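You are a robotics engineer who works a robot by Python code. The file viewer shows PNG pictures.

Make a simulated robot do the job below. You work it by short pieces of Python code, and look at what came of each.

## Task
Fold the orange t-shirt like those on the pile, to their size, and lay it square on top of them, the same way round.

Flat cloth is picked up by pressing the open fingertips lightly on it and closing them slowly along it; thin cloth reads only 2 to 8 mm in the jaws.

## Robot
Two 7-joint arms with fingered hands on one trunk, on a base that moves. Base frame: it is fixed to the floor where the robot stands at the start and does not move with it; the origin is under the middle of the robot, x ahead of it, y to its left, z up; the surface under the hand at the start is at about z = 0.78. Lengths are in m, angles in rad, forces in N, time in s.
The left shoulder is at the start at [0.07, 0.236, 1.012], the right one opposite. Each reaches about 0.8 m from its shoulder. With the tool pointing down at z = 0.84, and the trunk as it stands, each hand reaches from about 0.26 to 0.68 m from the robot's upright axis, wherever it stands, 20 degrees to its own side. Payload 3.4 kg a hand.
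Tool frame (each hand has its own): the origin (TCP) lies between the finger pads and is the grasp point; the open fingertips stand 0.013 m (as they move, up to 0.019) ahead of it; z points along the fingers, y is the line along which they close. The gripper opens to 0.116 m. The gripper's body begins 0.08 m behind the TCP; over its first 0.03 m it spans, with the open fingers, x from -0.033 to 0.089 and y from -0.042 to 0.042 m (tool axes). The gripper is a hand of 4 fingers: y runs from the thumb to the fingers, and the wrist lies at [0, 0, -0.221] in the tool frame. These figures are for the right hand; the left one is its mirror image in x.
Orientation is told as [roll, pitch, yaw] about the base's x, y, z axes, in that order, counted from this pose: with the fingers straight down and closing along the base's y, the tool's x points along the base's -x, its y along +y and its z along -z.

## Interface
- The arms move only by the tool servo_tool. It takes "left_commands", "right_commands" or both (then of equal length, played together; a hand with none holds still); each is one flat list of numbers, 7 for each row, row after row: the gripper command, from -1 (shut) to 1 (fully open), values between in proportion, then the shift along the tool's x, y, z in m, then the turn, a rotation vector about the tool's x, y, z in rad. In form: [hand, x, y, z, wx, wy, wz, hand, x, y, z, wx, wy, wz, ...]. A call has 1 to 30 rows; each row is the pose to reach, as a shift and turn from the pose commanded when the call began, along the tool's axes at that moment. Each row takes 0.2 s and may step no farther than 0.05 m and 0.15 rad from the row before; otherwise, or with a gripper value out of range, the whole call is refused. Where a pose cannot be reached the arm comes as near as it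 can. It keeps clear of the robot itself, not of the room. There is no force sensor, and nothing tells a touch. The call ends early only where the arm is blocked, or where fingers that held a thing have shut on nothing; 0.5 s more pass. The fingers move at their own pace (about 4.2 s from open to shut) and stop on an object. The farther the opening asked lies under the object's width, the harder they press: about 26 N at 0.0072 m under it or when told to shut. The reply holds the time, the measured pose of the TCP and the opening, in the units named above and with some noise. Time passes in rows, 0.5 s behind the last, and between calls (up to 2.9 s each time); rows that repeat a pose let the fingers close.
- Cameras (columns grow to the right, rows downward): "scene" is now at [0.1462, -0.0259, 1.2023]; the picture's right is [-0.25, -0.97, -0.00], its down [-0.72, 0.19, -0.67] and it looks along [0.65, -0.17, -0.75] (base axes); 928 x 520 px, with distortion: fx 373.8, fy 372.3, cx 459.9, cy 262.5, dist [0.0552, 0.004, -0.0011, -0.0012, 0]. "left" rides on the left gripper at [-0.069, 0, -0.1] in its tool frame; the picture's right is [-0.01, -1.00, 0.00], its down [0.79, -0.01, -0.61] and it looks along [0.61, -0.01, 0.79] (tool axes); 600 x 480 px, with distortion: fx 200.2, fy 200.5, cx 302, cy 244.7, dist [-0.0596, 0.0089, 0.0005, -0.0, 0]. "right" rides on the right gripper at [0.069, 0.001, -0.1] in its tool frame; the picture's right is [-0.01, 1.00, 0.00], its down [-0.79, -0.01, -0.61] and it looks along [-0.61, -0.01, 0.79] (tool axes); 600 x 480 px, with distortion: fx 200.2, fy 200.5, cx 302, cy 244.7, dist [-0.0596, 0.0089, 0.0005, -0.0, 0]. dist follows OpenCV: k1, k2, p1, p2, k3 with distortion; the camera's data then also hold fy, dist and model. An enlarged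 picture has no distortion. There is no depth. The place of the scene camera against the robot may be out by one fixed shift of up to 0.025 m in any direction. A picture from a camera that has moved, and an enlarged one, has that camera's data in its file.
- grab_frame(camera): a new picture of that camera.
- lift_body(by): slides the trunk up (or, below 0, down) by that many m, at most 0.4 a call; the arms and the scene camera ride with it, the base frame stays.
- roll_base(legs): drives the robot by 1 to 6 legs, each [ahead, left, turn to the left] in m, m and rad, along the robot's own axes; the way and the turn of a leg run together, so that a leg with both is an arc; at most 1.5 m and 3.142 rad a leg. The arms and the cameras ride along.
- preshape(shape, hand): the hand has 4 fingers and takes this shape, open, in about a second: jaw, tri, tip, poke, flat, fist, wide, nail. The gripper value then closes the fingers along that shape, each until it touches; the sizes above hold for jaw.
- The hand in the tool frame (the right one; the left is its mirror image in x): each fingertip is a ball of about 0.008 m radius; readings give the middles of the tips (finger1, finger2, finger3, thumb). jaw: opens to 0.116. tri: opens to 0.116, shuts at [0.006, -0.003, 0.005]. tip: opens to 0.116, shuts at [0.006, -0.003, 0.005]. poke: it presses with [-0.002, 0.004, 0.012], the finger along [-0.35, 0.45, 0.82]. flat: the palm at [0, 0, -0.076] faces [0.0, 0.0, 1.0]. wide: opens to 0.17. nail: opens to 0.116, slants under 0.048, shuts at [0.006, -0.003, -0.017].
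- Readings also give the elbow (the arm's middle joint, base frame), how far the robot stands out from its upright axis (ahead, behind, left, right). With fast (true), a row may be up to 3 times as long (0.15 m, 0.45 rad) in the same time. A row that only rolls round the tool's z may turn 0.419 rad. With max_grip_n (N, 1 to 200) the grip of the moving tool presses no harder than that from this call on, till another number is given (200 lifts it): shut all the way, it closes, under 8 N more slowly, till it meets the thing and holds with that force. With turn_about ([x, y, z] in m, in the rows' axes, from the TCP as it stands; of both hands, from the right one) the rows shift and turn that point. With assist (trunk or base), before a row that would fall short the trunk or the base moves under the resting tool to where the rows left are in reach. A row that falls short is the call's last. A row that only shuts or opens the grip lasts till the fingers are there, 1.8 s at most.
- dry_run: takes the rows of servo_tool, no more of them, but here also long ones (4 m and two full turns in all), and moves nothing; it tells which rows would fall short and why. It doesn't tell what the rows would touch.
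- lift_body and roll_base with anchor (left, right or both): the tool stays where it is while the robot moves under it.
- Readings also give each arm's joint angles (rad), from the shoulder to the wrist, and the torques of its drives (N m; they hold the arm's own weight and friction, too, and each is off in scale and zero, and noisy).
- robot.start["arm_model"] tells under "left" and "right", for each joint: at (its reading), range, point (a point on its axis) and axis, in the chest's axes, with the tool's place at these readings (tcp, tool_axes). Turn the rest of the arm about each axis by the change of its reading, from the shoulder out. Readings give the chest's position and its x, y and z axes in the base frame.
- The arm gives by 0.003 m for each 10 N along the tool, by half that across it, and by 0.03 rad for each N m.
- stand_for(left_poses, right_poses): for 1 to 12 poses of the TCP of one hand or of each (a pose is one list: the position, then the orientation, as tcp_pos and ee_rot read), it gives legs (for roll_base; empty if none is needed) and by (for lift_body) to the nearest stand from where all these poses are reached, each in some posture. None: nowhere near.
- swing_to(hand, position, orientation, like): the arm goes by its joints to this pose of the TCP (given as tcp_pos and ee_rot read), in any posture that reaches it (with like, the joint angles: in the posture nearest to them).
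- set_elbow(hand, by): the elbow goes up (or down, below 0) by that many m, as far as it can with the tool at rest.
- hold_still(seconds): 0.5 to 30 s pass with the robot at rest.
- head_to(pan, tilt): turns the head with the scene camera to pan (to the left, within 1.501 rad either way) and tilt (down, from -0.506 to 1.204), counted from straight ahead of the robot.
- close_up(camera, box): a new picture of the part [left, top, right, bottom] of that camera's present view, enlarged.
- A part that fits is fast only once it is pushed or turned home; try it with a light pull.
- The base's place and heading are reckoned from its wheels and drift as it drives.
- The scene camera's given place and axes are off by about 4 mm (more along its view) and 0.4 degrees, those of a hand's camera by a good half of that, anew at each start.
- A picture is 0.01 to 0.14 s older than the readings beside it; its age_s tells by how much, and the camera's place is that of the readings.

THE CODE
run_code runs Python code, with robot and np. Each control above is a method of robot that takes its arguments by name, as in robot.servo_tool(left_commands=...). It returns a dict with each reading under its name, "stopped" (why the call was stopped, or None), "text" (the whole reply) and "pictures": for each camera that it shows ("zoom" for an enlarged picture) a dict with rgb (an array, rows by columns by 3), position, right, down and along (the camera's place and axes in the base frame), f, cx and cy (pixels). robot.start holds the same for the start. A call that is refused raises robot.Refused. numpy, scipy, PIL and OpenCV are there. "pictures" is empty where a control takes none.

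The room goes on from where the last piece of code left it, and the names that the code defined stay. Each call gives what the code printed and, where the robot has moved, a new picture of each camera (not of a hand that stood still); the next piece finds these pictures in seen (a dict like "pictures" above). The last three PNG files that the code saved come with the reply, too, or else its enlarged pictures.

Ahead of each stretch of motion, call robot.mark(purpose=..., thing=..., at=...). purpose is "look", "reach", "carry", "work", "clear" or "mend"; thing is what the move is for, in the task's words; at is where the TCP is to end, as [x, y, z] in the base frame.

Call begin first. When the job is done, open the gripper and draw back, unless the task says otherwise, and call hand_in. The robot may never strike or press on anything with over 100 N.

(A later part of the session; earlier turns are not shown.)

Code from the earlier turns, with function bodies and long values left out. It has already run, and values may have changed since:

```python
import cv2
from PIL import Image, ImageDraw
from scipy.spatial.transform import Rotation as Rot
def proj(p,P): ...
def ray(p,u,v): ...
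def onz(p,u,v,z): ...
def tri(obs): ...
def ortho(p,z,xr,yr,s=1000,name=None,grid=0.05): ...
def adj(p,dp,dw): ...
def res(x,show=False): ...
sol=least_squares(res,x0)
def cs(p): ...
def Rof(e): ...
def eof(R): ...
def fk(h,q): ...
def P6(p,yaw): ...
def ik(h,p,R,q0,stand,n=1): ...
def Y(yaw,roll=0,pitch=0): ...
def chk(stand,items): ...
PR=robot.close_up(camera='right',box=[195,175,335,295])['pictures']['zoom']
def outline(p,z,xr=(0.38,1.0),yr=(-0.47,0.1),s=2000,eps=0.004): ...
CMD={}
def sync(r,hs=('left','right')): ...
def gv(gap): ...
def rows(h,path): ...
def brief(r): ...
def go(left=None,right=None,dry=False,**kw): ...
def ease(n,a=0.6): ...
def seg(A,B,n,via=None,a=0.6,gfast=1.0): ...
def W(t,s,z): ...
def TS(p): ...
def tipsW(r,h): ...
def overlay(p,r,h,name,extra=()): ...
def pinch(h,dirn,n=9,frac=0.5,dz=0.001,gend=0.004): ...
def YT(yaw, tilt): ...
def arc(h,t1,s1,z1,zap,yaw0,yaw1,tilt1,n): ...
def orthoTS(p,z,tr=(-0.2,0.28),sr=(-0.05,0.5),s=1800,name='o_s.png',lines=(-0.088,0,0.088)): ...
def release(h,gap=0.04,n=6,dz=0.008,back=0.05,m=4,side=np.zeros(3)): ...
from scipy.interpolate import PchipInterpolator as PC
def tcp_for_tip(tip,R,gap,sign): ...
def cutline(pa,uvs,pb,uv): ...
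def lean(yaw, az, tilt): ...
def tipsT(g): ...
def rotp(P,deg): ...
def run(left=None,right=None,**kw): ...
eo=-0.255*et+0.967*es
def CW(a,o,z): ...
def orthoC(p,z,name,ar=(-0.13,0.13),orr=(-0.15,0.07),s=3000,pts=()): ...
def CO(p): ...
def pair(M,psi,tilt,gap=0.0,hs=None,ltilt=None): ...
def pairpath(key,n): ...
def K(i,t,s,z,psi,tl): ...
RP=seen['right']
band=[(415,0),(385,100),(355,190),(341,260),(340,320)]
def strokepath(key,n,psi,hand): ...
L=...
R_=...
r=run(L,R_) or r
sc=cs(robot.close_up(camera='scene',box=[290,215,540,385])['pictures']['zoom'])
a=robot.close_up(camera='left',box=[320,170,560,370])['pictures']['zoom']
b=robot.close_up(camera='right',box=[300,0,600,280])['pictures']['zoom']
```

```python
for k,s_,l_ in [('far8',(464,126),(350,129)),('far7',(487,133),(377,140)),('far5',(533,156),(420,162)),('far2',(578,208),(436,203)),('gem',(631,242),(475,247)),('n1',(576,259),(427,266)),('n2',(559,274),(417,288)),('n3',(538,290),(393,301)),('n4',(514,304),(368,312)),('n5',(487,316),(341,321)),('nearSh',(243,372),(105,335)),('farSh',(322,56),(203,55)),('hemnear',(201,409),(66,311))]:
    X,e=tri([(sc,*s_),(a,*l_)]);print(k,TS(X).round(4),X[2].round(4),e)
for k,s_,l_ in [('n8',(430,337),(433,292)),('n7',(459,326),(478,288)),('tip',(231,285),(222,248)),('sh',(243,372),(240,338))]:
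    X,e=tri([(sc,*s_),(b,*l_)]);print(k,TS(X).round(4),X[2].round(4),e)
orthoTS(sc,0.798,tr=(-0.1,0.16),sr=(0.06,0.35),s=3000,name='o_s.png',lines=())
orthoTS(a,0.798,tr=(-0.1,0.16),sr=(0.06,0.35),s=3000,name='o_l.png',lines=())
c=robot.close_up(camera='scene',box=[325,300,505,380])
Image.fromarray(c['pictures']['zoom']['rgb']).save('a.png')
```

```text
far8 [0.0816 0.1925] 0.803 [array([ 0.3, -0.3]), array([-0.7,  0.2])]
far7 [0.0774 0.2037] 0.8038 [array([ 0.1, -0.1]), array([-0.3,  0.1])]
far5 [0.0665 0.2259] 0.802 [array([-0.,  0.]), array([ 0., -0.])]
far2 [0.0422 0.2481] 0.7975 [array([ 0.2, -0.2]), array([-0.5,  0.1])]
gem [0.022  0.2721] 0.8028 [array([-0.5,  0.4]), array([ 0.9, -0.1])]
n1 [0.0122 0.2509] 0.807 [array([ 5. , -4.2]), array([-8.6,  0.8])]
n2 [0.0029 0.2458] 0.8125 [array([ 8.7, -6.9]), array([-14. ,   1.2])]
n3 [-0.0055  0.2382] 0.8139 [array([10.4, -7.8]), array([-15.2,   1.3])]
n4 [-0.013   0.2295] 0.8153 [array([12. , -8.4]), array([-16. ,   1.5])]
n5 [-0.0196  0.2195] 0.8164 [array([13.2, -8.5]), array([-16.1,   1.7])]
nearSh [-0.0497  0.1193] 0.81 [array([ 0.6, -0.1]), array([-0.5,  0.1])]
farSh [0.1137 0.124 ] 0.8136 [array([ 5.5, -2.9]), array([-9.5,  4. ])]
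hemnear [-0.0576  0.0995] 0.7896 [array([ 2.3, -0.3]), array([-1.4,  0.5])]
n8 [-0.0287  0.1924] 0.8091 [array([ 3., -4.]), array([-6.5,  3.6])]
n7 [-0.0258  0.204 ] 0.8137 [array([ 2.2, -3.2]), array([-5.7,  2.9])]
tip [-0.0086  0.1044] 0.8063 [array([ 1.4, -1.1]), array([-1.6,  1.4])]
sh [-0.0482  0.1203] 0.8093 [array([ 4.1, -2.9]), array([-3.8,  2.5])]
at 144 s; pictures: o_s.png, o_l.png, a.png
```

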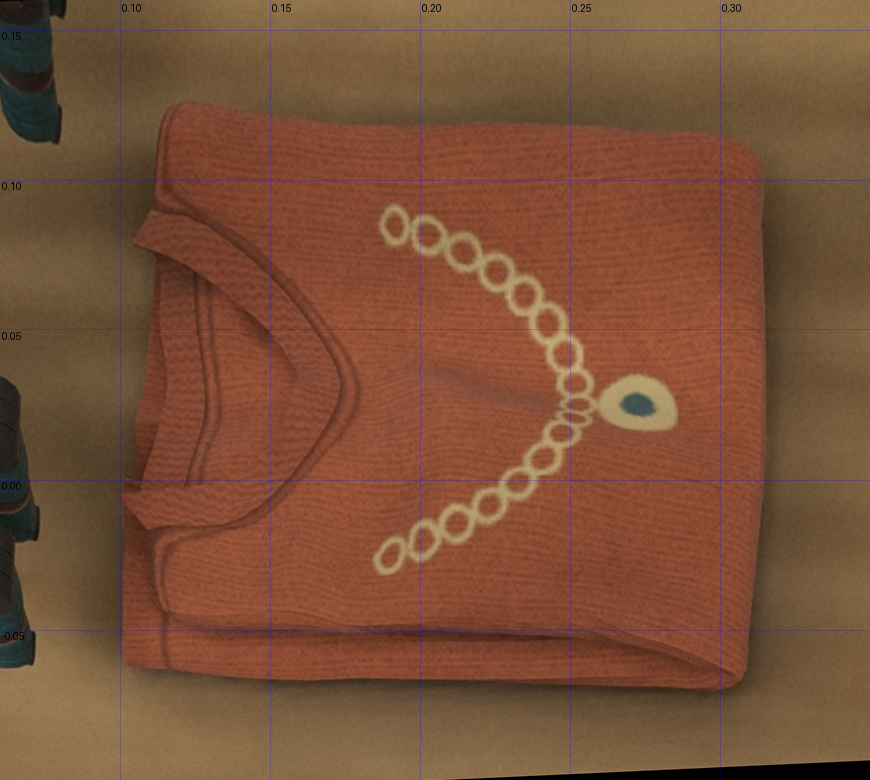

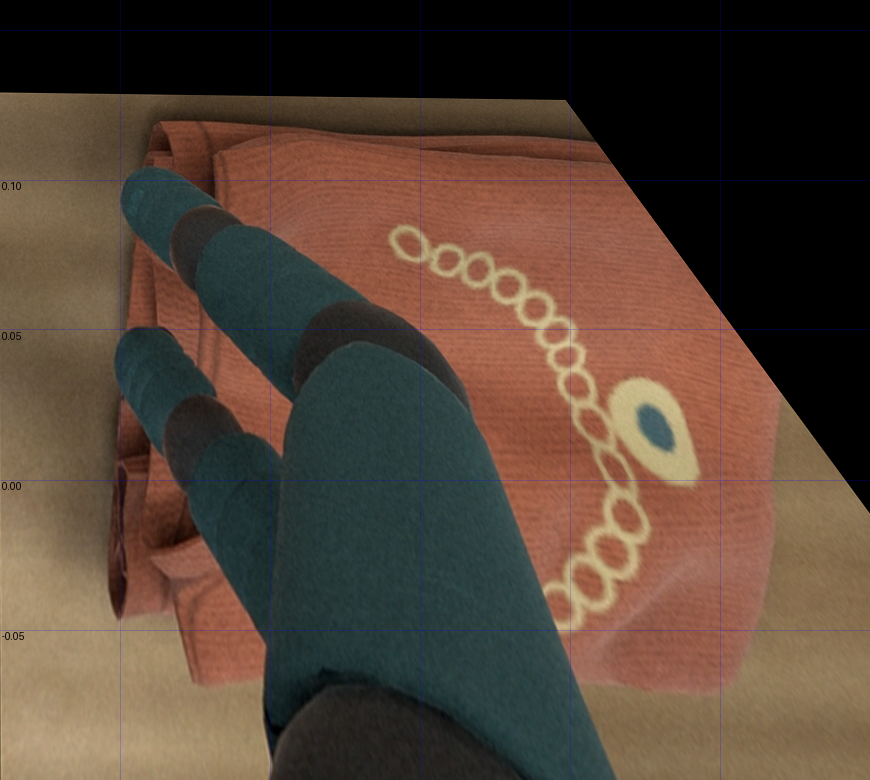

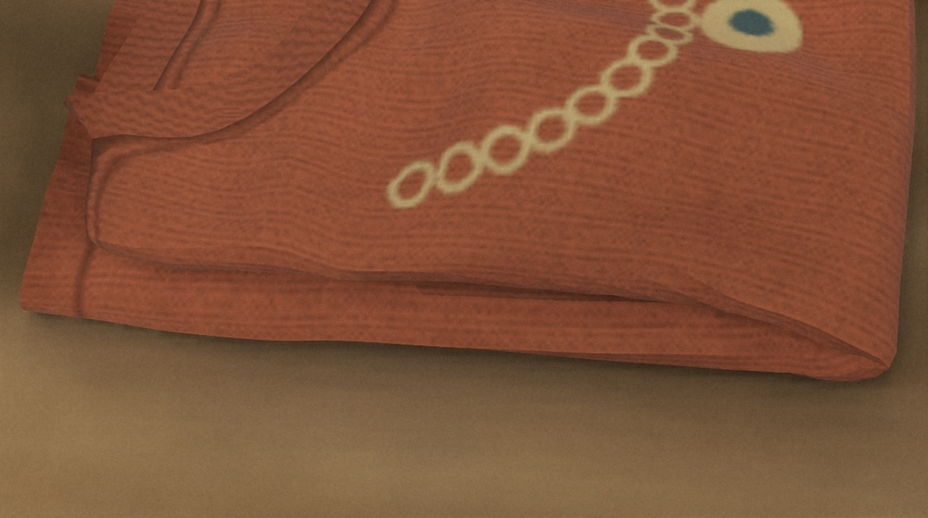

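```python
g=0.058
l,rr=pair(W(0.029,0.150,0.7975),-5.5,3.8,gap=g)
L=seg(CMD['left'],l,11,via=l[0]+[0,-0.005,0.075],a=0.8);R_=seg(CMD['right'],rr,11,via=rr[0]+[0,-0.005,0.075],a=0.8)
print([ (round(TS(x[0])[1],3),round(x[0][2],3)) for x in R_])
```

```text
[(np.float64(0.051), np.float64(0.86)), (np.float64(0.065), np.float64(0.861)), (np.float64(0.082), np.float64(0.861)), (np.float64(0.099), np.float64(0.859)), (np.float64(0.115), np.float64(0.854)), (np.float64(0.128), np.float64(0.846)), (np.float64(0.137), np.float64(0.836)), (np.float64(0.143), np.float64(0.824)), (np.float64(0.145), np.float64(0.812)), (np.float64(0.145), np.float64(0.803)), (np.float64(0.145), np.float64(0.798))]
at 144 s; pictures: none, as the robot has not moved
```

```python
l,rr=pair(W(0.029,0.150,0.796),-5.5,2.7,gap=g)
L=seg(CMD['left'],l,11,via=l[0]+[0,-0.005,0.078],a=0.8);R_=seg(CMD['right'],rr,11,via=rr[0]+[0,-0.005,0.078],a=0.8)
robot.mark(purpose='reach',thing='folded orange t-shirt (collar end)',at=[float(x) for x in rr[0]])
r=run(L,R_) or r;brief(r)
a=robot.close_up(camera='left',box=[200,170,410,340])['pictures']['zoom']
b=robot.close_up(camera='right',box=[200,100,410,270])['pictures']['zoom']
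Image.fromarray(np.hstack([a['rgb'],b['rgb']])).save('a.png')
```

```text
t 146.9 stopped None
  left tcp [0.8096, -0.1078, 0.7985] d [-0.0004 -0.001   0.0025] rot [-2.7  0.  -5.5] gap 0.0583
    tips [[-0.0186, 0.038, 0.0052], [0.0194, 0.0367, 0.0051], [0.0189, -0.0354, 0.0045], [-0.018, -0.0363, 0.0046]]
    q [1.648, 0.55, -1.826, 1.613, -1.487, 1.316, -0.632] tau [8.19, -0.66, 4.63, -0.56, 0.1, -0.11, -0.08] el [0.6339, 0.144, 1.084]
  right tcp [0.6462, -0.0907, 0.799] d [-0.0005  0.0004  0.003 ] rot [  2.4   0.3 174.7] gap 0.0581
    tips [[0.019, 0.0385, 0.0044], [-0.0195, 0.0367, 0.0055], [-0.0191, -0.0365, 0.0047], [0.0191, -0.0368, 0.0054]]
    q [1.6, -0.14, -1.749, 1.567, -1.538, 1.431, 0.229] tau [11.59, 0.18, 4.54, 0.73, 0.09, 0.03, 0.06] el [0.657, -0.382, 1.075]
  base [0.3162, -0.2153, 0.012] [0.3207, -0.213, 1.0723]
at 147 s; pictures: scene, right, left, a.png
```

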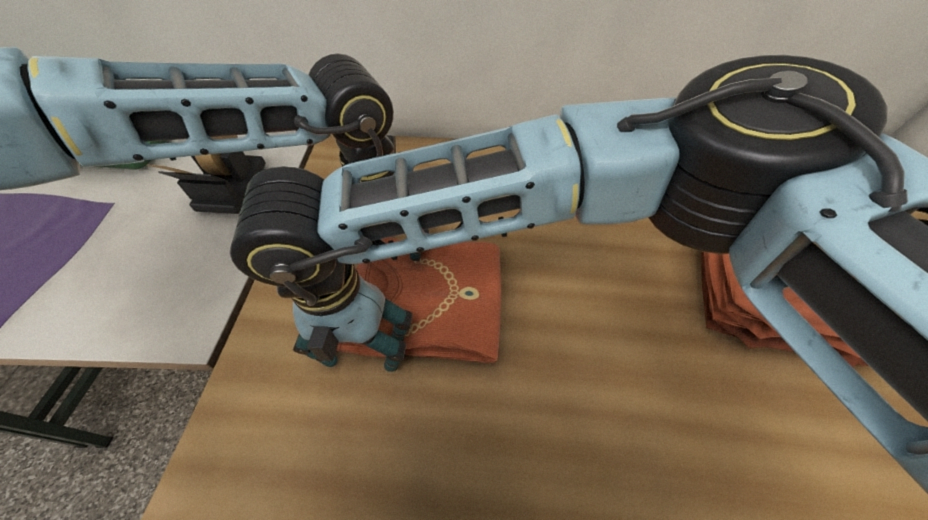

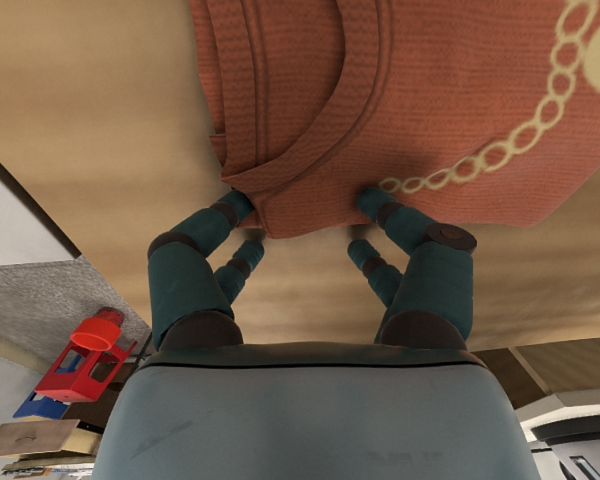

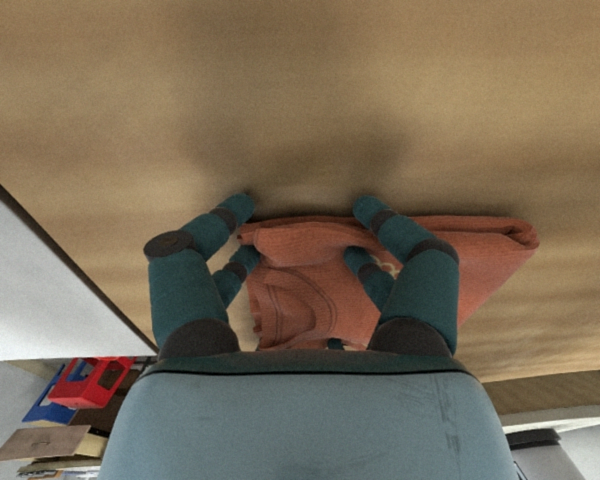

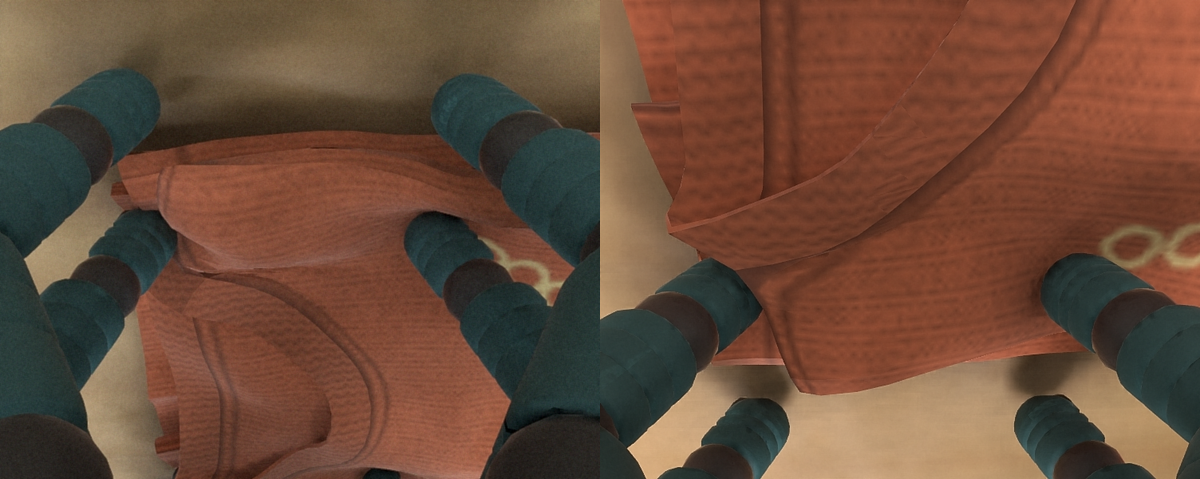

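```python
robot.mark(purpose='work',thing='folded orange t-shirt (pinch hem and shoulders)',at=[float(x) for x in rr[0]])
r=go(pinch('left',eo,n=13,dz=0.0005,frac=0.0),pinch('right',eo,n=13,dz=0.0005,frac=0.0),max_grip_n=20);brief(r)
a=robot.close_up(camera='left',box=[210,170,400,340])['pictures']['zoom']
b=robot.close_up(camera='right',box=[210,100,400,270])['pictures']['zoom']
Image.fromarray(np.hstack([a['rgb'],b['rgb']])).save('a.png')
sc=cs(robot.close_up(camera='scene',box=[290,215,540,385])['pictures']['zoom']);orthoTS(sc,0.798,tr=(-0.1,0.16),sr=(0.06,0.35),s=3000,name='o_s.png',lines=())
```

```text
t 154.2 stopped None
  left tcp [0.8093, -0.1087, 0.7983] d [-0.0007 -0.0019  0.0018] rot [-2.8  0.  -5.5] gap 0.0
    tips [[-0.0182, 0.0047, 0.0065], [0.0191, 0.0092, 0.004], [0.0193, -0.0126, 0.0035], [-0.0185, -0.0054, 0.0055]]
    q [1.648, 0.55, -1.824, 1.613, -1.485, 1.316, -0.632] tau [9.01, 0.39, 4.13, -1.03, -0.41, 0.16, -0.04] el [0.634, 0.143, 1.084]
  right tcp [0.6462, -0.0915, 0.7983] d [-0.0005 -0.0004  0.0018] rot [  2.8   0.2 174.7] gap 0.0145
    tips [[0.0191, 0.0108, 0.0033], [-0.019, 0.0055, 0.0012], [-0.0194, -0.0056, 0.0007], [0.0176, -0.0133, 0.0031]]
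    q [1.6, -0.143, -1.751, 1.562, -1.534, 1.435, 0.229] tau [12.11, 0.09, 5.61, 0.56, 0.08, -0.43, 0.03] el [0.656, -0.381, 1.075]
  base [0.3161, -0.2153, 0.01] [0.3208, -0.2134, 1.0721]
at 154 s; pictures: scene, right, left, a.png, o_s.png
```

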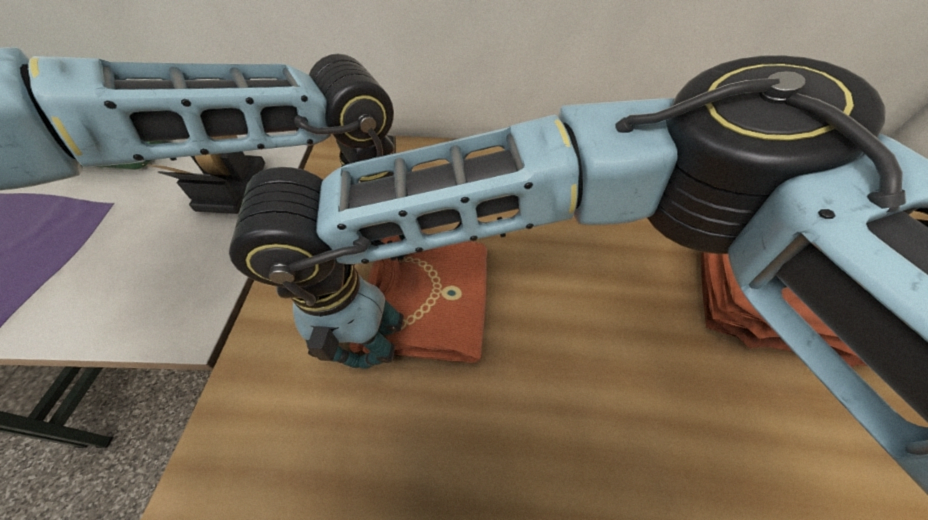

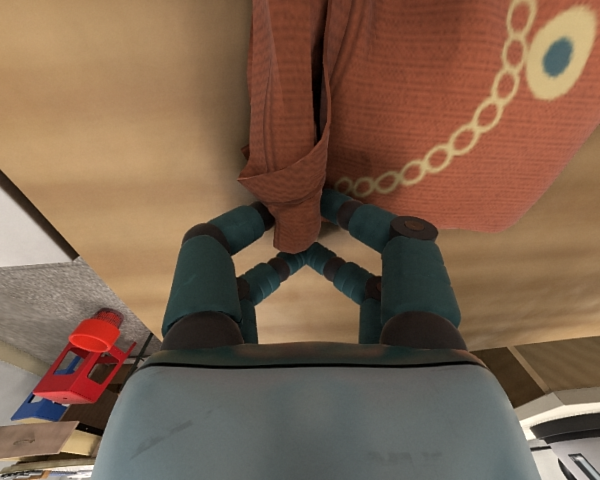

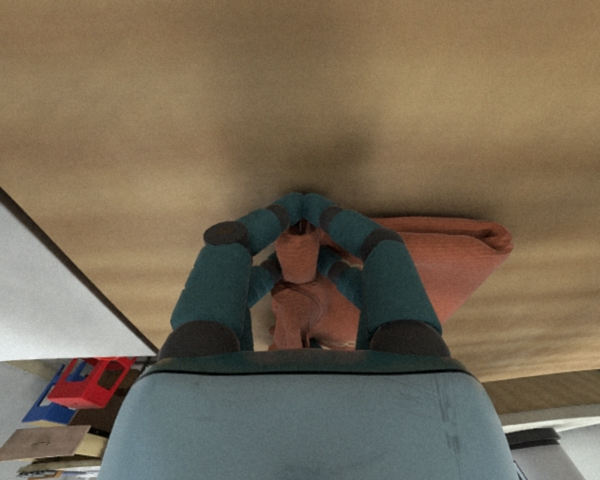

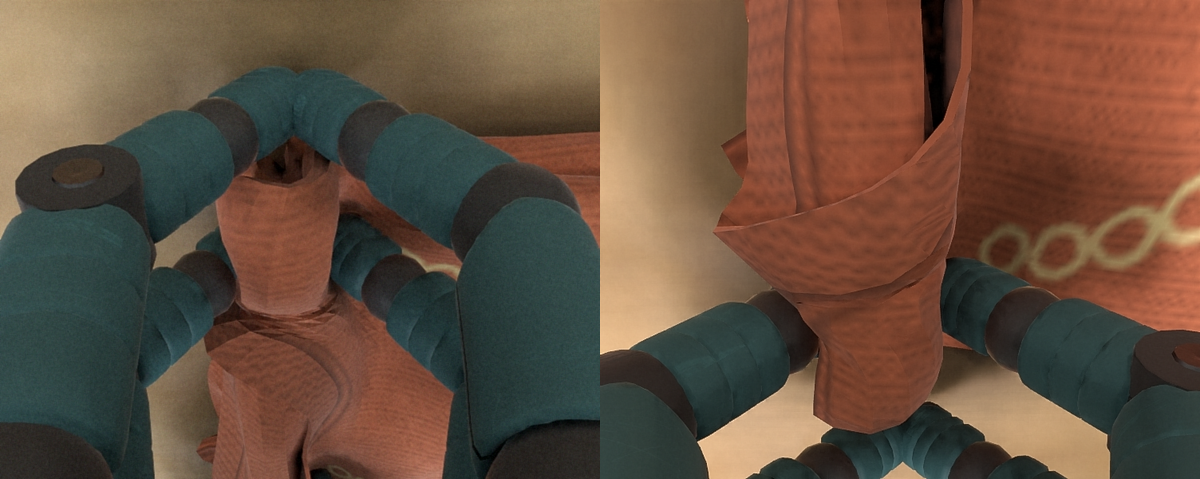

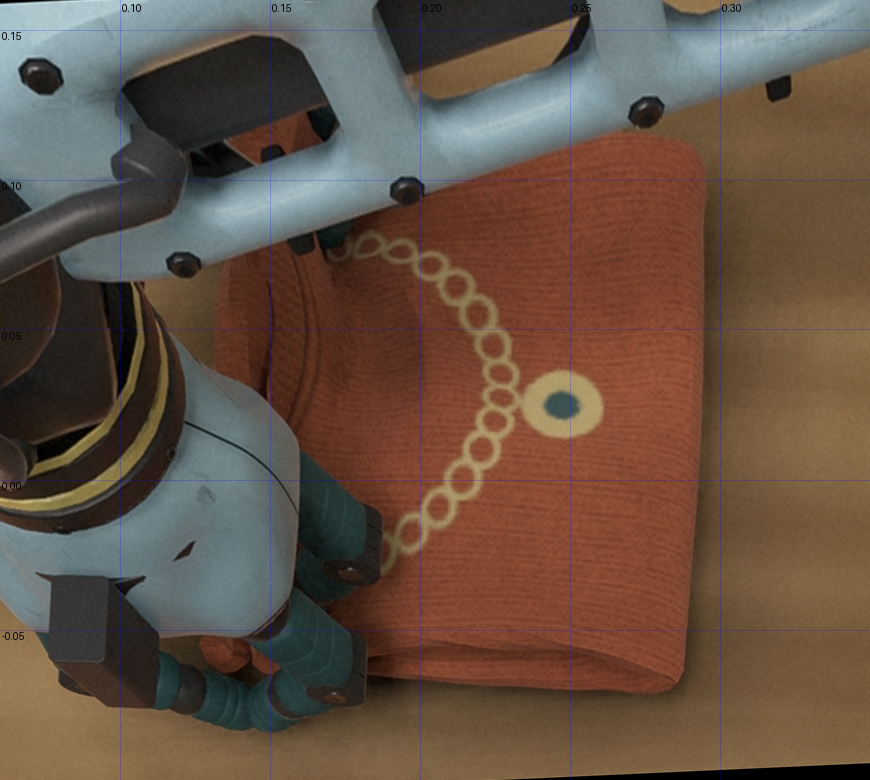

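```python
M0=(CMD['left'][0]+CMD['right'][0])/2
L,R_=pairpath([[0,*M0,-5.5,2.7],[3,M0[0],M0[1]-0.003,0.815,-5.5,3],[9,M0[0]-0.004,M0[1]-0.04,0.878,-5.5,5]],9)
robot.mark(purpose='carry',thing='folded orange t-shirt',at=[0.69,-0.70,0.86])
r=run(L,R_) or r;brief(r)
sc=cs(robot.close_up(camera='scene',box=[290,215,540,385])['pictures']['zoom'])
a=robot.close_up(camera='left',box=[210,130,480,350])['pictures']['zoom']
```

```text
t 156.5 stopped None
  left tcp [0.8058, -0.1473, 0.8775] d [-0.0002 -0.0005 -0.0005] rot [-4.7 -0.1 -5.5] gap 0.0
    tips [[-0.0182, 0.0047, 0.0065], [0.0191, 0.0092, 0.004], [0.0193, -0.0126, 0.0035], [-0.0185, -0.0054, 0.0055]]
    q [1.751, 0.482, -1.712, 1.595, -1.372, 1.44, -0.579] tau [10.9, -0.25, 6.74, -0.66, 0.03, -0.2, 0.02] el [0.639, 0.126, 1.114]
  right tcp [0.6429, -0.1315, 0.8783] d [ 0.0002 -0.0004  0.0003] rot [  4.9  -0.2 174.7] gap 0.0139
    tips [[0.0191, 0.0108, 0.0033], [-0.019, 0.0055, 0.0012], [-0.0194, -0.0056, 0.0007], [0.0178, -0.0117, 0.0031]]
    q [1.733, -0.007, -1.611, 1.717, -1.396, 1.59, 0.244] tau [14.94, 0.18, 8.42, -0.21, 0.08, 0.15, 0.0] el [0.66, -0.417, 1.115]
  base [0.3161, -0.2153, 0.01] [0.3221, -0.2131, 1.072]
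at 157 s; pictures: scene, right, left, 239_zoom.png, 240_zoom.png
```

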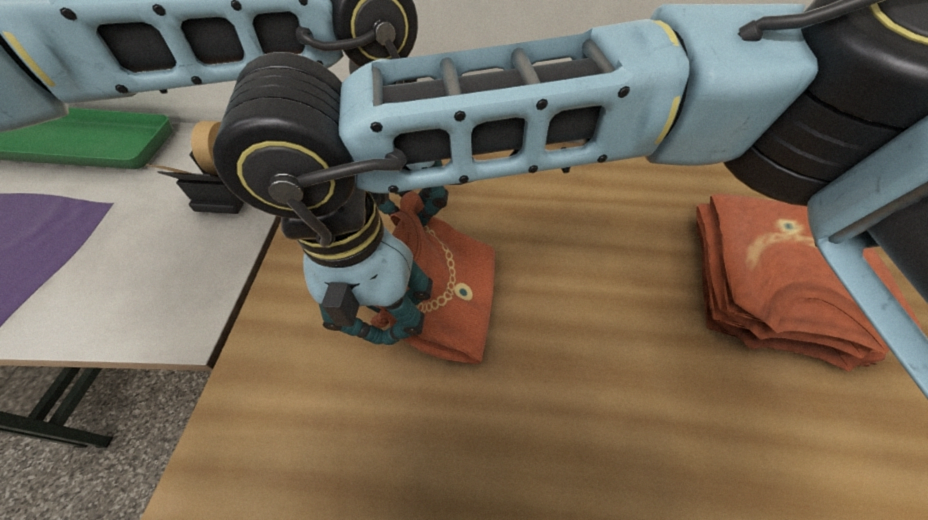

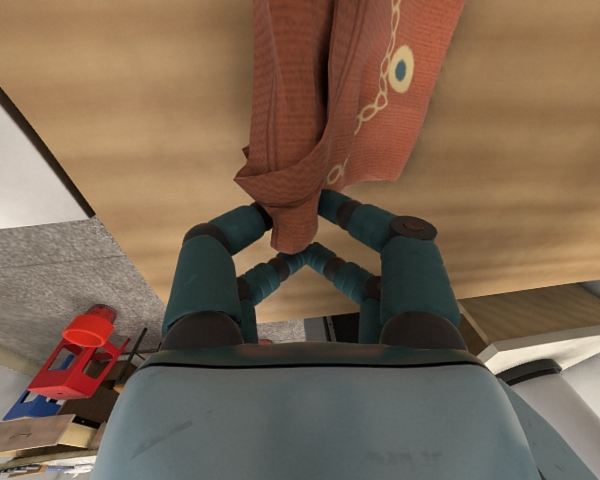

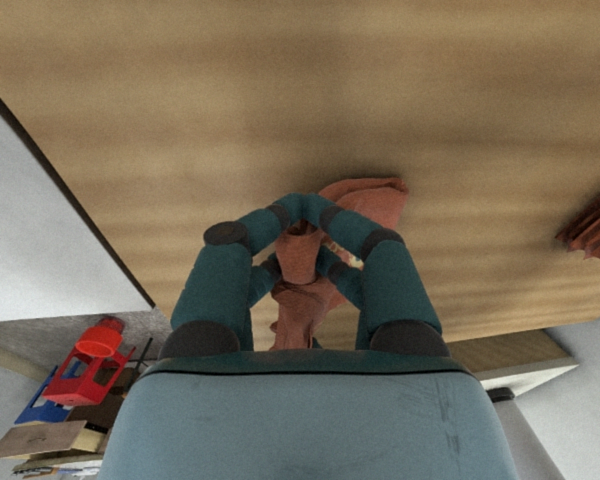

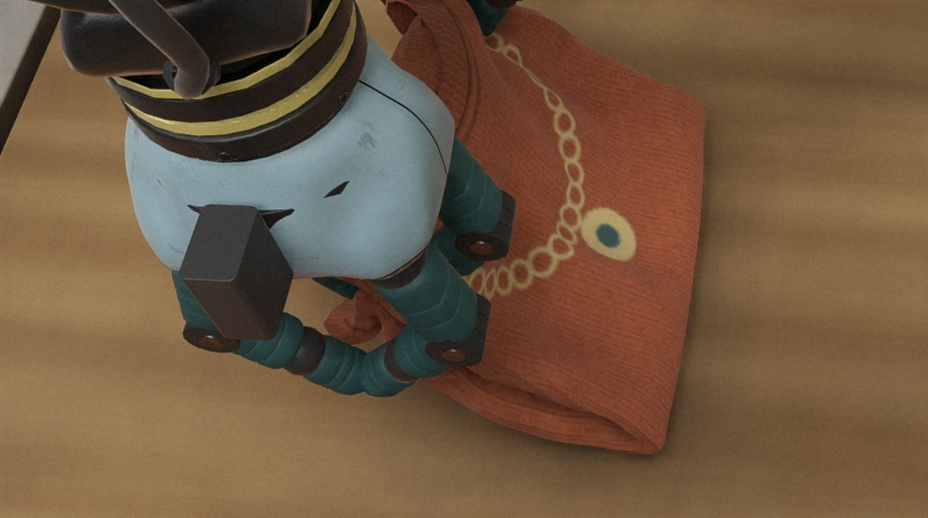

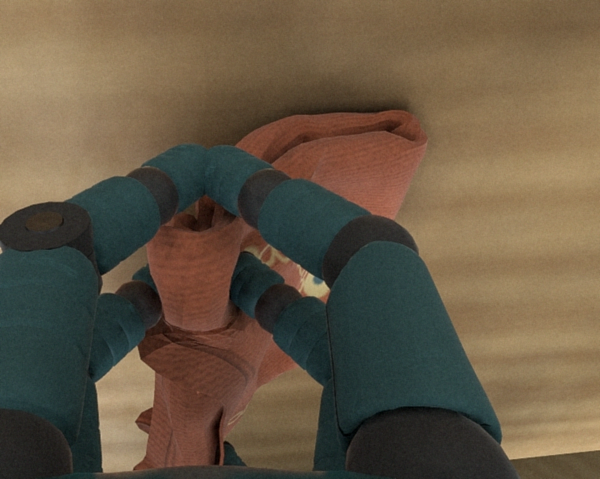

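```python
pn=np.array([0.644,-0.615]);pd=np.array([np.cos(np.radians(-11.5)),np.sin(np.radians(-11.5))])
def PM(d,z): return np.r_[pn+pd*d,z]
for st in [(0.3215,-0.235,-30,0.061),(0.335,-0.25,-33,0.061),(0.335,-0.25,-33,0.16)]:
    print(st)
    for M,tl_ in [(PM(0.205,1.02),35),(PM(0.205,1.0),25),(PM(0.14,0.93),20),(PM(0.07,0.86),3),(PM(0.04,0.86),0)]:
        l,rr=pair(M,78.5,tl_)
        for h,P,q0 in(('left',l,[1.9,0.2,-1.8,1.2,-1.3,1.4,1.6]),('right',rr,[1.9,0.4,-1.8,1.4,-1.3,1.4,-2.4])):
            q,e,m,el=ik(h,P[0],P[1],np.array(q0),st);print('  ',h[0],P[0].round(2),tl_,round(e,4),round(m,2),q.round(2),el.round(2))
```

```text
(0.3215, -0.235, -30, 0.061)
   l [ 0.86 -0.58  1.02] 35 0.0 0.22 [ 1.9  -0.18 -1.7   0.76 -1.79  1.49  1.25] [ 0.68 -0.25  1.16]
   r [ 0.83 -0.74  1.02] 35 0.0 0.13 [ 1.83  0.57 -1.6   1.13 -1.57  1.18 -2.87] [ 0.41 -0.7   1.14]
   l [ 0.86 -0.58  1.  ] 25 0.0002 0.08 [ 1.84 -0.33 -1.61  0.39 -1.74  1.53  1.03] [ 0.65 -0.28  1.14]
   r [ 0.83 -0.74  1.  ] 25 0.0002 0.0 [ 1.78  0.41 -1.52  0.86 -1.57  1.37 -3.  ] [ 0.44 -0.67  1.13]
   l [ 0.8  -0.56  0.93] 20 0.0 0.29 [ 1.82 -0.11 -1.74  0.97 -1.6   1.49  1.39] [ 0.7  -0.24  1.13]
   r [ 0.76 -0.72  0.93] 20 0.0 0.19 [ 1.74  0.67 -1.64  1.31 -1.56  1.31 -2.82] [ 0.39 -0.71  1.11]
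   l [ 0.73 -0.55  0.86] 3 0.0 0.31 [ 1.69 -0.09 -1.74  1.03 -1.43  1.48  1.43] [ 0.71 -0.24  1.1 ]
   r [ 0.7  -0.71  0.86] 3 0.0 0.2 [ 1.66  0.71 -1.69  1.37 -1.51  1.48 -2.8 ] [ 0.38 -0.72  1.09]
   l [ 0.7  -0.54  0.86] 0 0.0 0.33 [ 1.71 -0.07 -1.74  1.12 -1.37  1.47  1.49] [ 0.71 -0.24  1.11]
   r [ 0.67 -0.7   0.86] 0 0.0 0.23 [ 1.69  0.77 -1.73  1.48 -1.47  1.51 -2.77] [ 0.36 -0.73  1.1 ]
(0.335, -0.25, -33, 0.061)
   l [ 0.86 -0.58  1.02] 35 0.0 0.41 [ 2.    0.   -1.8   1.07 -1.69  1.49  1.41] [ 0.72 -0.25  1.18]
   r [ 0.83 -0.74  1.02] 35 0.0 0.17 [ 1.84  0.53 -1.6   1.18 -1.57  1.17 -2.83] [ 0.41 -0.71  1.14]
   l [ 0.86 -0.58  1.  ] 25 0.0 0.36 [ 1.94 -0.04 -1.78  0.88 -1.56  1.51  1.27] [ 0.71 -0.26  1.17]
   r [ 0.83 -0.74  1.  ] 25 0.0001 0.05 [ 1.79  0.37 -1.52  0.92 -1.56  1.36 -2.95] [ 0.44 -0.69  1.13]
   l [ 0.8  -0.56  0.93] 20 0.0 0.45 [ 1.89  0.05 -1.81  1.22 -1.54  1.46  1.52] [ 0.73 -0.24  1.15]
   r [ 0.76 -0.72  0.93] 20 0.0 0.23 [ 1.75  0.62 -1.65  1.35 -1.55  1.31 -2.78] [ 0.39 -0.73  1.12]
   l [ 0.73 -0.55  0.86] 3 0.0 0.46 [ 1.75  0.06 -1.79  1.27 -1.39  1.43  1.55] [ 0.74 -0.24  1.12]
   r [ 0.7  -0.71  0.86] 3 0.0 0.24 [ 1.68  0.65 -1.71  1.41 -1.49  1.47 -2.77] [ 0.38 -0.73  1.1 ]
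   l [ 0.7  -0.54  0.86] 0 0.0 0.47 [ 1.76  0.07 -1.78  1.34 -1.34  1.43  1.61] [ 0.74 -0.24  1.12]
   r [ 0.67 -0.7   0.86] 0 0.0 0.27 [ 1.71  0.72 -1.74  1.51 -1.46  1.5  -2.73] [ 0.36 -0.74  1.1 ]
(0.335, -0.25, -33, 0.16)
   l [ 0.86 -0.58  1.02] 35 0.0 0.45 [ 1.81  0.04 -1.82  1.18 -1.87  1.41  1.55] [ 0.74 -0.25  1.23]
   r [ 0.83 -0.74  1.02] 35 0.0 0.26 [ 1.74  0.57 -1.75  1.29 -1.64  0.96 -2.74] [ 0.4  -0.72  1.21]
   l [ 0.86 -0.58  1.  ] 25 0.0 0.42 [ 1.75  0.02 -1.78  1.02 -1.73  1.41  1.4 ] [ 0.74 -0.25  1.22]
   r [ 0.83 -0.74  1.  ] 25 0.0 0.12 [ 1.67  0.43 -1.66  1.05 -1.57  1.15 -2.88] [ 0.43 -0.7   1.2 ]
   l [ 0.8  -0.56  0.93] 20 0.0 0.46 [ 1.66  0.05 -1.81  1.24 -1.76  1.38  1.6 ] [ 0.74 -0.25  1.19]
   r [ 0.76 -0.72  0.93] 20 0.0 0.26 [ 1.63  0.62 -1.77  1.37 -1.63  1.1  -2.74] [ 0.39 -0.73  1.18]
   l [ 0.73 -0.55  0.86] 3 0.0 0.45 [ 1.5   0.05 -1.78  1.21 -1.62  1.35  1.56] [ 0.74 -0.25  1.15]
   r [ 0.7  -0.71  0.86] 3 0.0 0.23 [ 1.52  0.62 -1.78  1.36 -1.58  1.28 -2.77] [ 0.39 -0.73  1.15]
   l [ 0.7  -0.54  0.86] 0 0.0 0.45 [ 1.5   0.05 -1.78  1.28 -1.58  1.35  1.61] [ 0.74 -0.25  1.15]
   r [ 0.67 -0.7   0.86] 0 0.0 0.27 [ 1.53  0.69 -1.79  1.46 -1.58  1.32 -2.73] [ 0.37 -0.74  1.16]
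at 157 s; pictures: none, as the robot has not moved
```

```python
st=(0.338,-0.258,-28,0.141)
qs={'left':np.array([1.75,0.4,-1.72,1.5,-1.4,1.4,0.0]),'right':np.array([1.75,0.1,-1.65,1.7,-1.4,1.5,-0.5])}
for M,psi,tl_ in [([0.70,-0.44,1.03],5,8),([0.74,-0.52,1.03],35,15),([0.79,-0.60,1.03],62,28),(PM(0.205,1.02),78.5,35),(PM(0.19,0.98),78.5,32),(PM(0.14,0.93),78.5,22),(PM(0.07,0.86),78.5,5),(PM(0.04,0.86),78.5,0)]:
    l,rr=pair(M,psi,tl_)
    for h,P in(('left',l),('right',rr)):
        q,e,m,el=ik(h,P[0],P[1],qs[h],st);qs[h]=q;print('  ',h[0],P[0].round(2),tl_,round(e,4),round(m,2),q.round(2),el.round(2))
M1=(CMD['left'][0]+CMD['right'][0])/2
L,R_=pairpath([[0,*M1,-5.5,5],[5,0.722,-0.185,0.93,0,6],[12,0.735,-0.225,0.955,28,10]],12)
print(go(L,R_,dry=True)['text'])
```

```text
l [ 0.78 -0.43  1.03] 8 0.0 0.58 [ 1.95  0.5  -1.74  1.67 -1.26  1.43  0.14] [ 0.77 -0.1   1.24]
   r [ 0.62 -0.45  1.03] 8 0.0 0.47 [ 2.16  0.38 -1.76  2.04 -1.14  1.49 -0.58] [ 0.45 -0.67  1.3 ]
   l [ 0.81 -0.47  1.03] 15 0.0 0.66 [ 1.92  0.41 -1.73  1.59 -1.41  1.35  0.7 ] [ 0.77 -0.12  1.24]
   r [ 0.67 -0.57  1.03] 15 0.0 0.52 [ 2.12  0.62 -1.86  1.98 -1.4   1.49 -1.37] [ 0.41 -0.71  1.27]
   l [ 0.83 -0.53  1.03] 28 0.0 0.62 [ 1.9   0.21 -1.75  1.48 -1.7   1.35  1.29] [ 0.75 -0.17  1.24]
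   r [ 0.75 -0.67  1.03] 28 0.0 0.69 [ 1.9   0.8  -1.75  1.82 -1.75  1.32 -2.09] [ 0.38 -0.75  1.22]
   l [ 0.86 -0.58  1.02] 35 0.0 0.33 [ 1.8  -0.07 -1.74  1.08 -1.89  1.44  1.47] [ 0.72 -0.25  1.21]
   r [ 0.83 -0.74  1.02] 35 0.0 0.34 [ 1.76  0.75 -1.7   1.45 -1.7   1.03 -2.67] [ 0.4  -0.74  1.19]
   l [ 0.85 -0.57  0.98] 32 0.0 0.34 [ 1.72 -0.06 -1.74  1.12 -1.92  1.43  1.51] [ 0.73 -0.25  1.19]
   r [ 0.81 -0.73  0.98] 32 0.0 0.36 [ 1.71  0.77 -1.72  1.49 -1.72  1.02 -2.64] [ 0.4  -0.75  1.18]
   l [ 0.8  -0.56  0.93] 22 0.0 0.36 [ 1.65 -0.05 -1.73  1.19 -1.82  1.43  1.56] [ 0.73 -0.24  1.17]
   r [ 0.76 -0.72  0.93] 22 0.0 0.36 [ 1.64  0.83 -1.72  1.57 -1.7   1.13 -2.64] [ 0.38 -0.75  1.16]
   l [ 0.73 -0.55  0.86] 5 0.0 0.35 [ 1.49 -0.05 -1.71  1.18 -1.68  1.41  1.54] [ 0.73 -0.24  1.13]
   r [ 0.7  -0.71  0.86] 5 0.0 0.33 [ 1.54  0.83 -1.75  1.58 -1.63  1.29 -2.67] [ 0.38 -0.75  1.14]
   l [ 0.7  -0.54  0.86] 0 0.0 0.36 [ 1.49 -0.04 -1.71  1.23 -1.6   1.42  1.56] [ 0.73 -0.24  1.13]
   r [ 0.67 -0.7   0.86] 0 0.0 0.34 [ 1.54  0.87 -1.75  1.63 -1.6   1.37 -2.66] [ 0.37 -0.76  1.14]
every row is in reach
left fingertips at the last pose, as now bent (base frame): [[0.822, -0.175, 0.948], [0.786, -0.188, 0.949], [0.796, -0.207, 0.954], [0.827, -0.183, 0.951]]
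right fingertips at the last pose, as now bent (base frame): [[0.685, -0.265, 0.954], [0.648, -0.277, 0.955], [0.644, -0.268, 0.953], [0.673, -0.245, 0.95]]
at 159 s; pictures: scene
```

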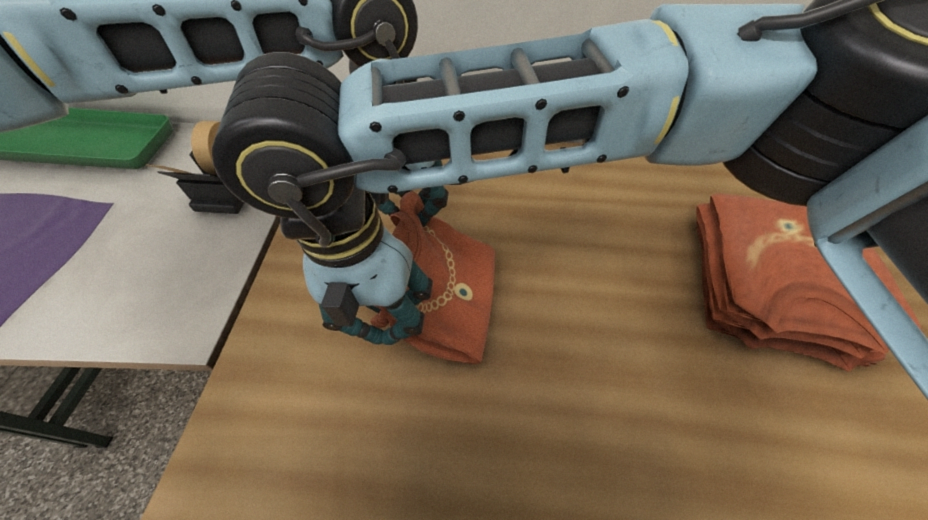

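```python
L,R_=pairpath([[0,*M1,-5.5,5],[4,0.722,-0.18,0.925,-5,5],[7,0.724,-0.205,0.958,0,6],[14,0.735,-0.225,0.965,30,10]],14)
robot.mark(purpose='carry',thing='folded orange t-shirt',at=[0.69,-0.70,0.86])
r=run(L,R_) or r
r=robot.lift_body(by=0.07)
r=robot.roll_base(legs=[[0.026,-0.038,-0.495]]);sync(r);brief(r)
r=robot.head_to(pan=-0.27,tilt=0.8)
```

```text
t 167.3 stopped None
  left tcp [0.7777, -0.4613, 1.0348] d [0. 0. 0.] rot [-9.8  0.1  1.8] gap 0.0
    tips [[-0.0182, 0.0047, 0.0065], [0.0191, 0.0094, 0.0039], [0.0193, -0.0126, 0.0035], [-0.0185, -0.0054, 0.0055]]
    q [1.925, 0.429, -1.667, 1.581, -1.265, 1.45, 0.094] tau [10.58, 0.43, 6.24, -1.49, -0.02, -0.25, 0.02] el [0.765, -0.118, 1.23]
  right tcp [0.6145, -0.4658, 1.0349] d [0. 0. 0.] rot [ 1.010e+01 -1.000e-01 -1.781e+02] gap 0.0129
    tips [[0.0191, 0.0108, 0.0033], [-0.019, 0.0055, 0.0012], [-0.0194, -0.0056, 0.0007], [0.0187, -0.0115, 0.0031]]
    q [1.948, 0.431, -1.536, 2.046, -1.26, 1.742, -0.476] tau [13.11, 0.62, 7.18, -1.46, -0.11, 0.11, 0.03] el [0.458, -0.689, 1.239]
  base [0.3324, -0.2567, -0.488] [0.3378, -0.258, 1.1419]
at 169 s; pictures: scene, right, left
```

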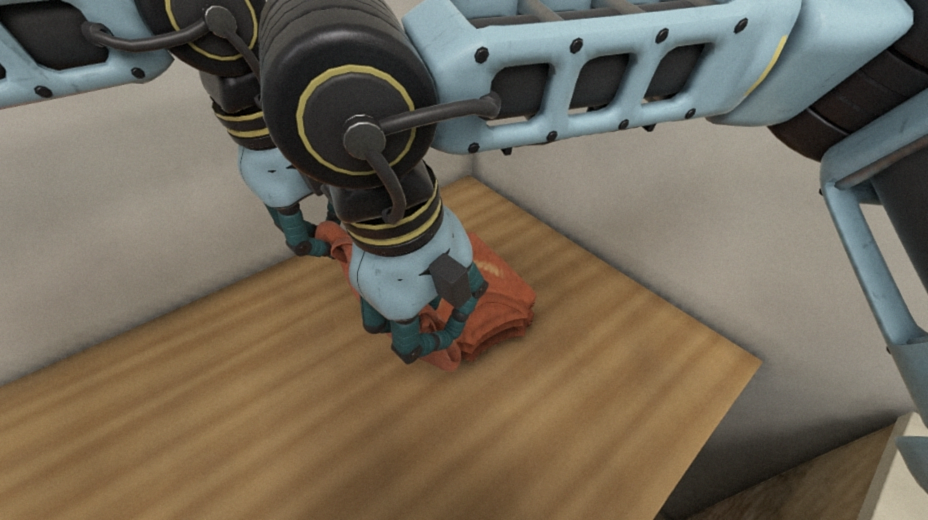

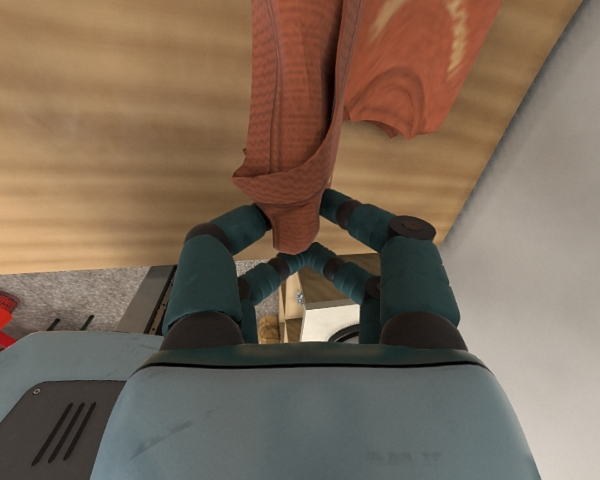

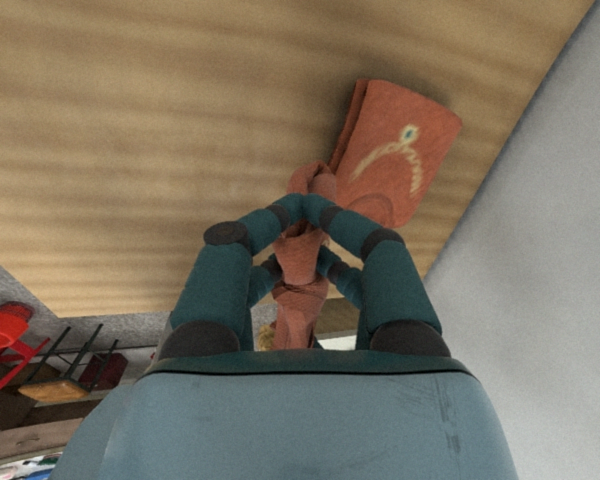

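```python
DP=Rot.from_euler('z',-0.488).as_matrix()@sol.x[12:15]
def PC2(p): d=np.array(p)[:2]-pn; return np.array([d@pd,d@np.array([-pd[1],pd[0]])])
def orthoP(p,z,s=2200,dr=(-0.06,0.27),lr=(-0.14,0.14)):
    A=np.arange(dr[1],dr[0],-1/s);B=np.arange(lr[1],lr[0],-1/s);T,S=np.meshgrid(A,B,indexing='ij')
    P=np.concatenate([pn+T[...,None]*pd+S[...,None]*np.array([-pd[1],pd[0]]),np.full(T.shape+(1,),z)],-1)
    uv=proj(p,P).astype(np.float32);I=Image.fromarray(cv2.remap(p['rgb'],uv[...,0],uv[...,1],cv2.INTER_CUBIC));D=ImageDraw.Draw(I,'RGBA')
    for t in np.arange(-0.05,0.27,0.05):
        y=(dr[1]-t)*s;D.line([(0,y),(I.width,y)],fill=(0,0,255,50));D.text((2,y),'%.2f'%t,fill=(0,0,0,255))
    for q in np.arange(-0.1,0.14,0.05):
        x=(lr[1]-q)*s;D.line([(x,0),(x,I.height)],fill=(0,0,255,50));D.text((x+2,2),'%.2f'%q,fill=(0,0,0,255))
    D.line([((lr[1]-q)*s,(dr[1]-t)*s) for t,q in[(0,0.088),(0.213,0.088),(0.213,-0.088),(0,-0.088),(0,0.088)]],fill=(0,255,0,200))
    return np.array(I)
a=robot.close_up(camera='left',box=[290,60,490,250])['pictures']['zoom']
b=robot.close_up(camera='right',box=[320,0,520,160])['pictures']['zoom']
Image.fromarray(np.hstack([orthoP(PR,0.838),orthoP(a,0.838),orthoP(b,0.838)])).save('a.png')
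Image.fromarray(np.hstack([a['rgb'],b['rgb']])).save('b.png')
```

```text
at 171 s; pictures: a.png, b.png
```

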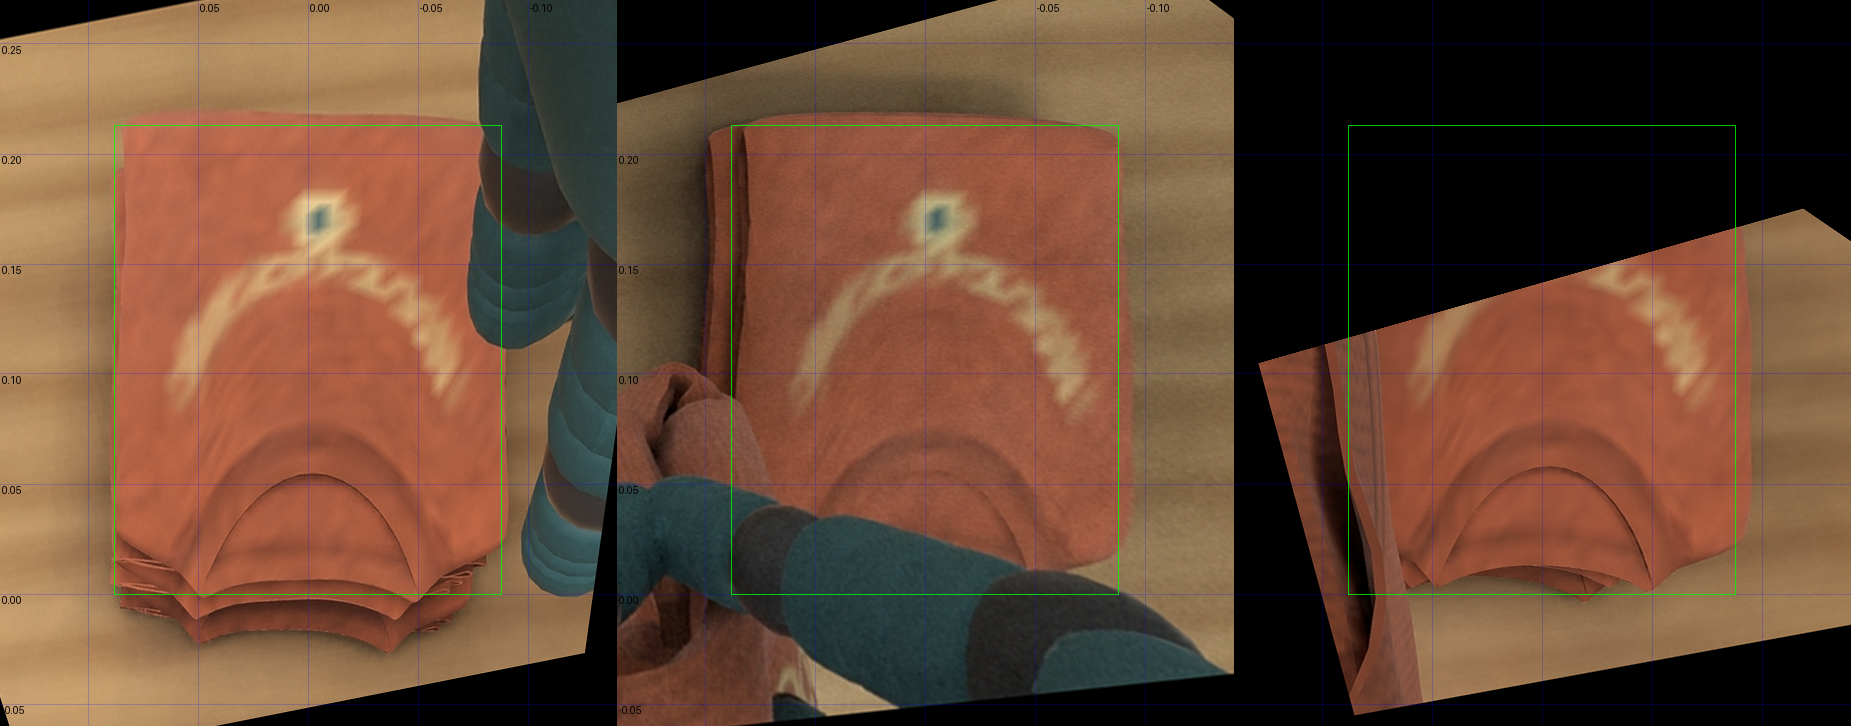

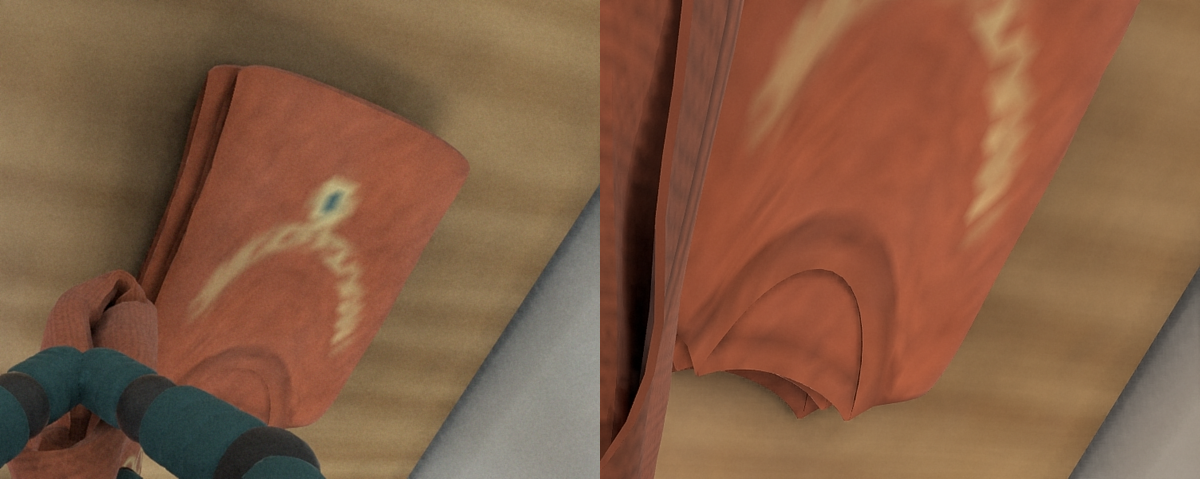

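```python
pl_=np.array([-pd[1],pd[0]])
def PM(d,z,l=-0.004): return np.r_[pn+pd*d+pl_*l,z]
for h in CMD: CMD[h][2]=0.0
M1=(CMD['left'][0]+CMD['right'][0])/2
L,R_=pairpath([[0,*M1,1.8,10],[7,0.735,-0.52,1.04,32,16],[14,0.79,-0.60,1.04,62,27],[22,*PM(0.203,1.018),78,35]],22)
robot.mark(purpose='carry',thing='folded orange t-shirt',at=[float(x) for x in R_[-1][0]])
r=run(L,R_) or r;brief(r)
sc=cs(robot.close_up(camera='scene',box=[340,170,600,380])['pictures']['zoom'])
```

```text
t 177.3 stopped None
  left tcp [0.8595, -0.5789, 1.0175] d [ 0.0003  0.0003 -0.0005] rot [-34.8   0.1  78. ] gap 0.0
    tips [[-0.0182, 0.0047, 0.0065], [0.0196, 0.0095, 0.0033], [0.0193, -0.0126, 0.0035], [-0.0185, -0.0054, 0.0055]]
    q [1.95, -0.099, -1.929, 1.089, -1.665, 1.325, 1.484] tau [11.3, 2.14, 4.63, -3.15, -0.54, -0.03, 0.03] el [0.707, -0.247, 1.232]
  right tcp [0.825, -0.7398, 1.0183] d [-0.0001 -0.0002  0.0003] rot [ 3.510e+01 -1.000e-01 -1.021e+02] gap 0.0129
    tips [[0.0191, 0.0108, 0.0033], [-0.019, 0.0055, 0.0012], [-0.0194, -0.0056, 0.0007], [0.0202, -0.0109, 0.003]]
    q [1.703, 0.768, -1.576, 1.471, -1.761, 1.114, -2.658] tau [18.82, -0.13, 8.68, 0.36, -0.29, -0.63, 0.01] el [0.397, -0.748, 1.17]
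  base [0.3324, -0.2567, -0.488] [0.3378, -0.2592, 1.1415]
at 177 s; pictures: scene, right, left, 254_zoom.png
```

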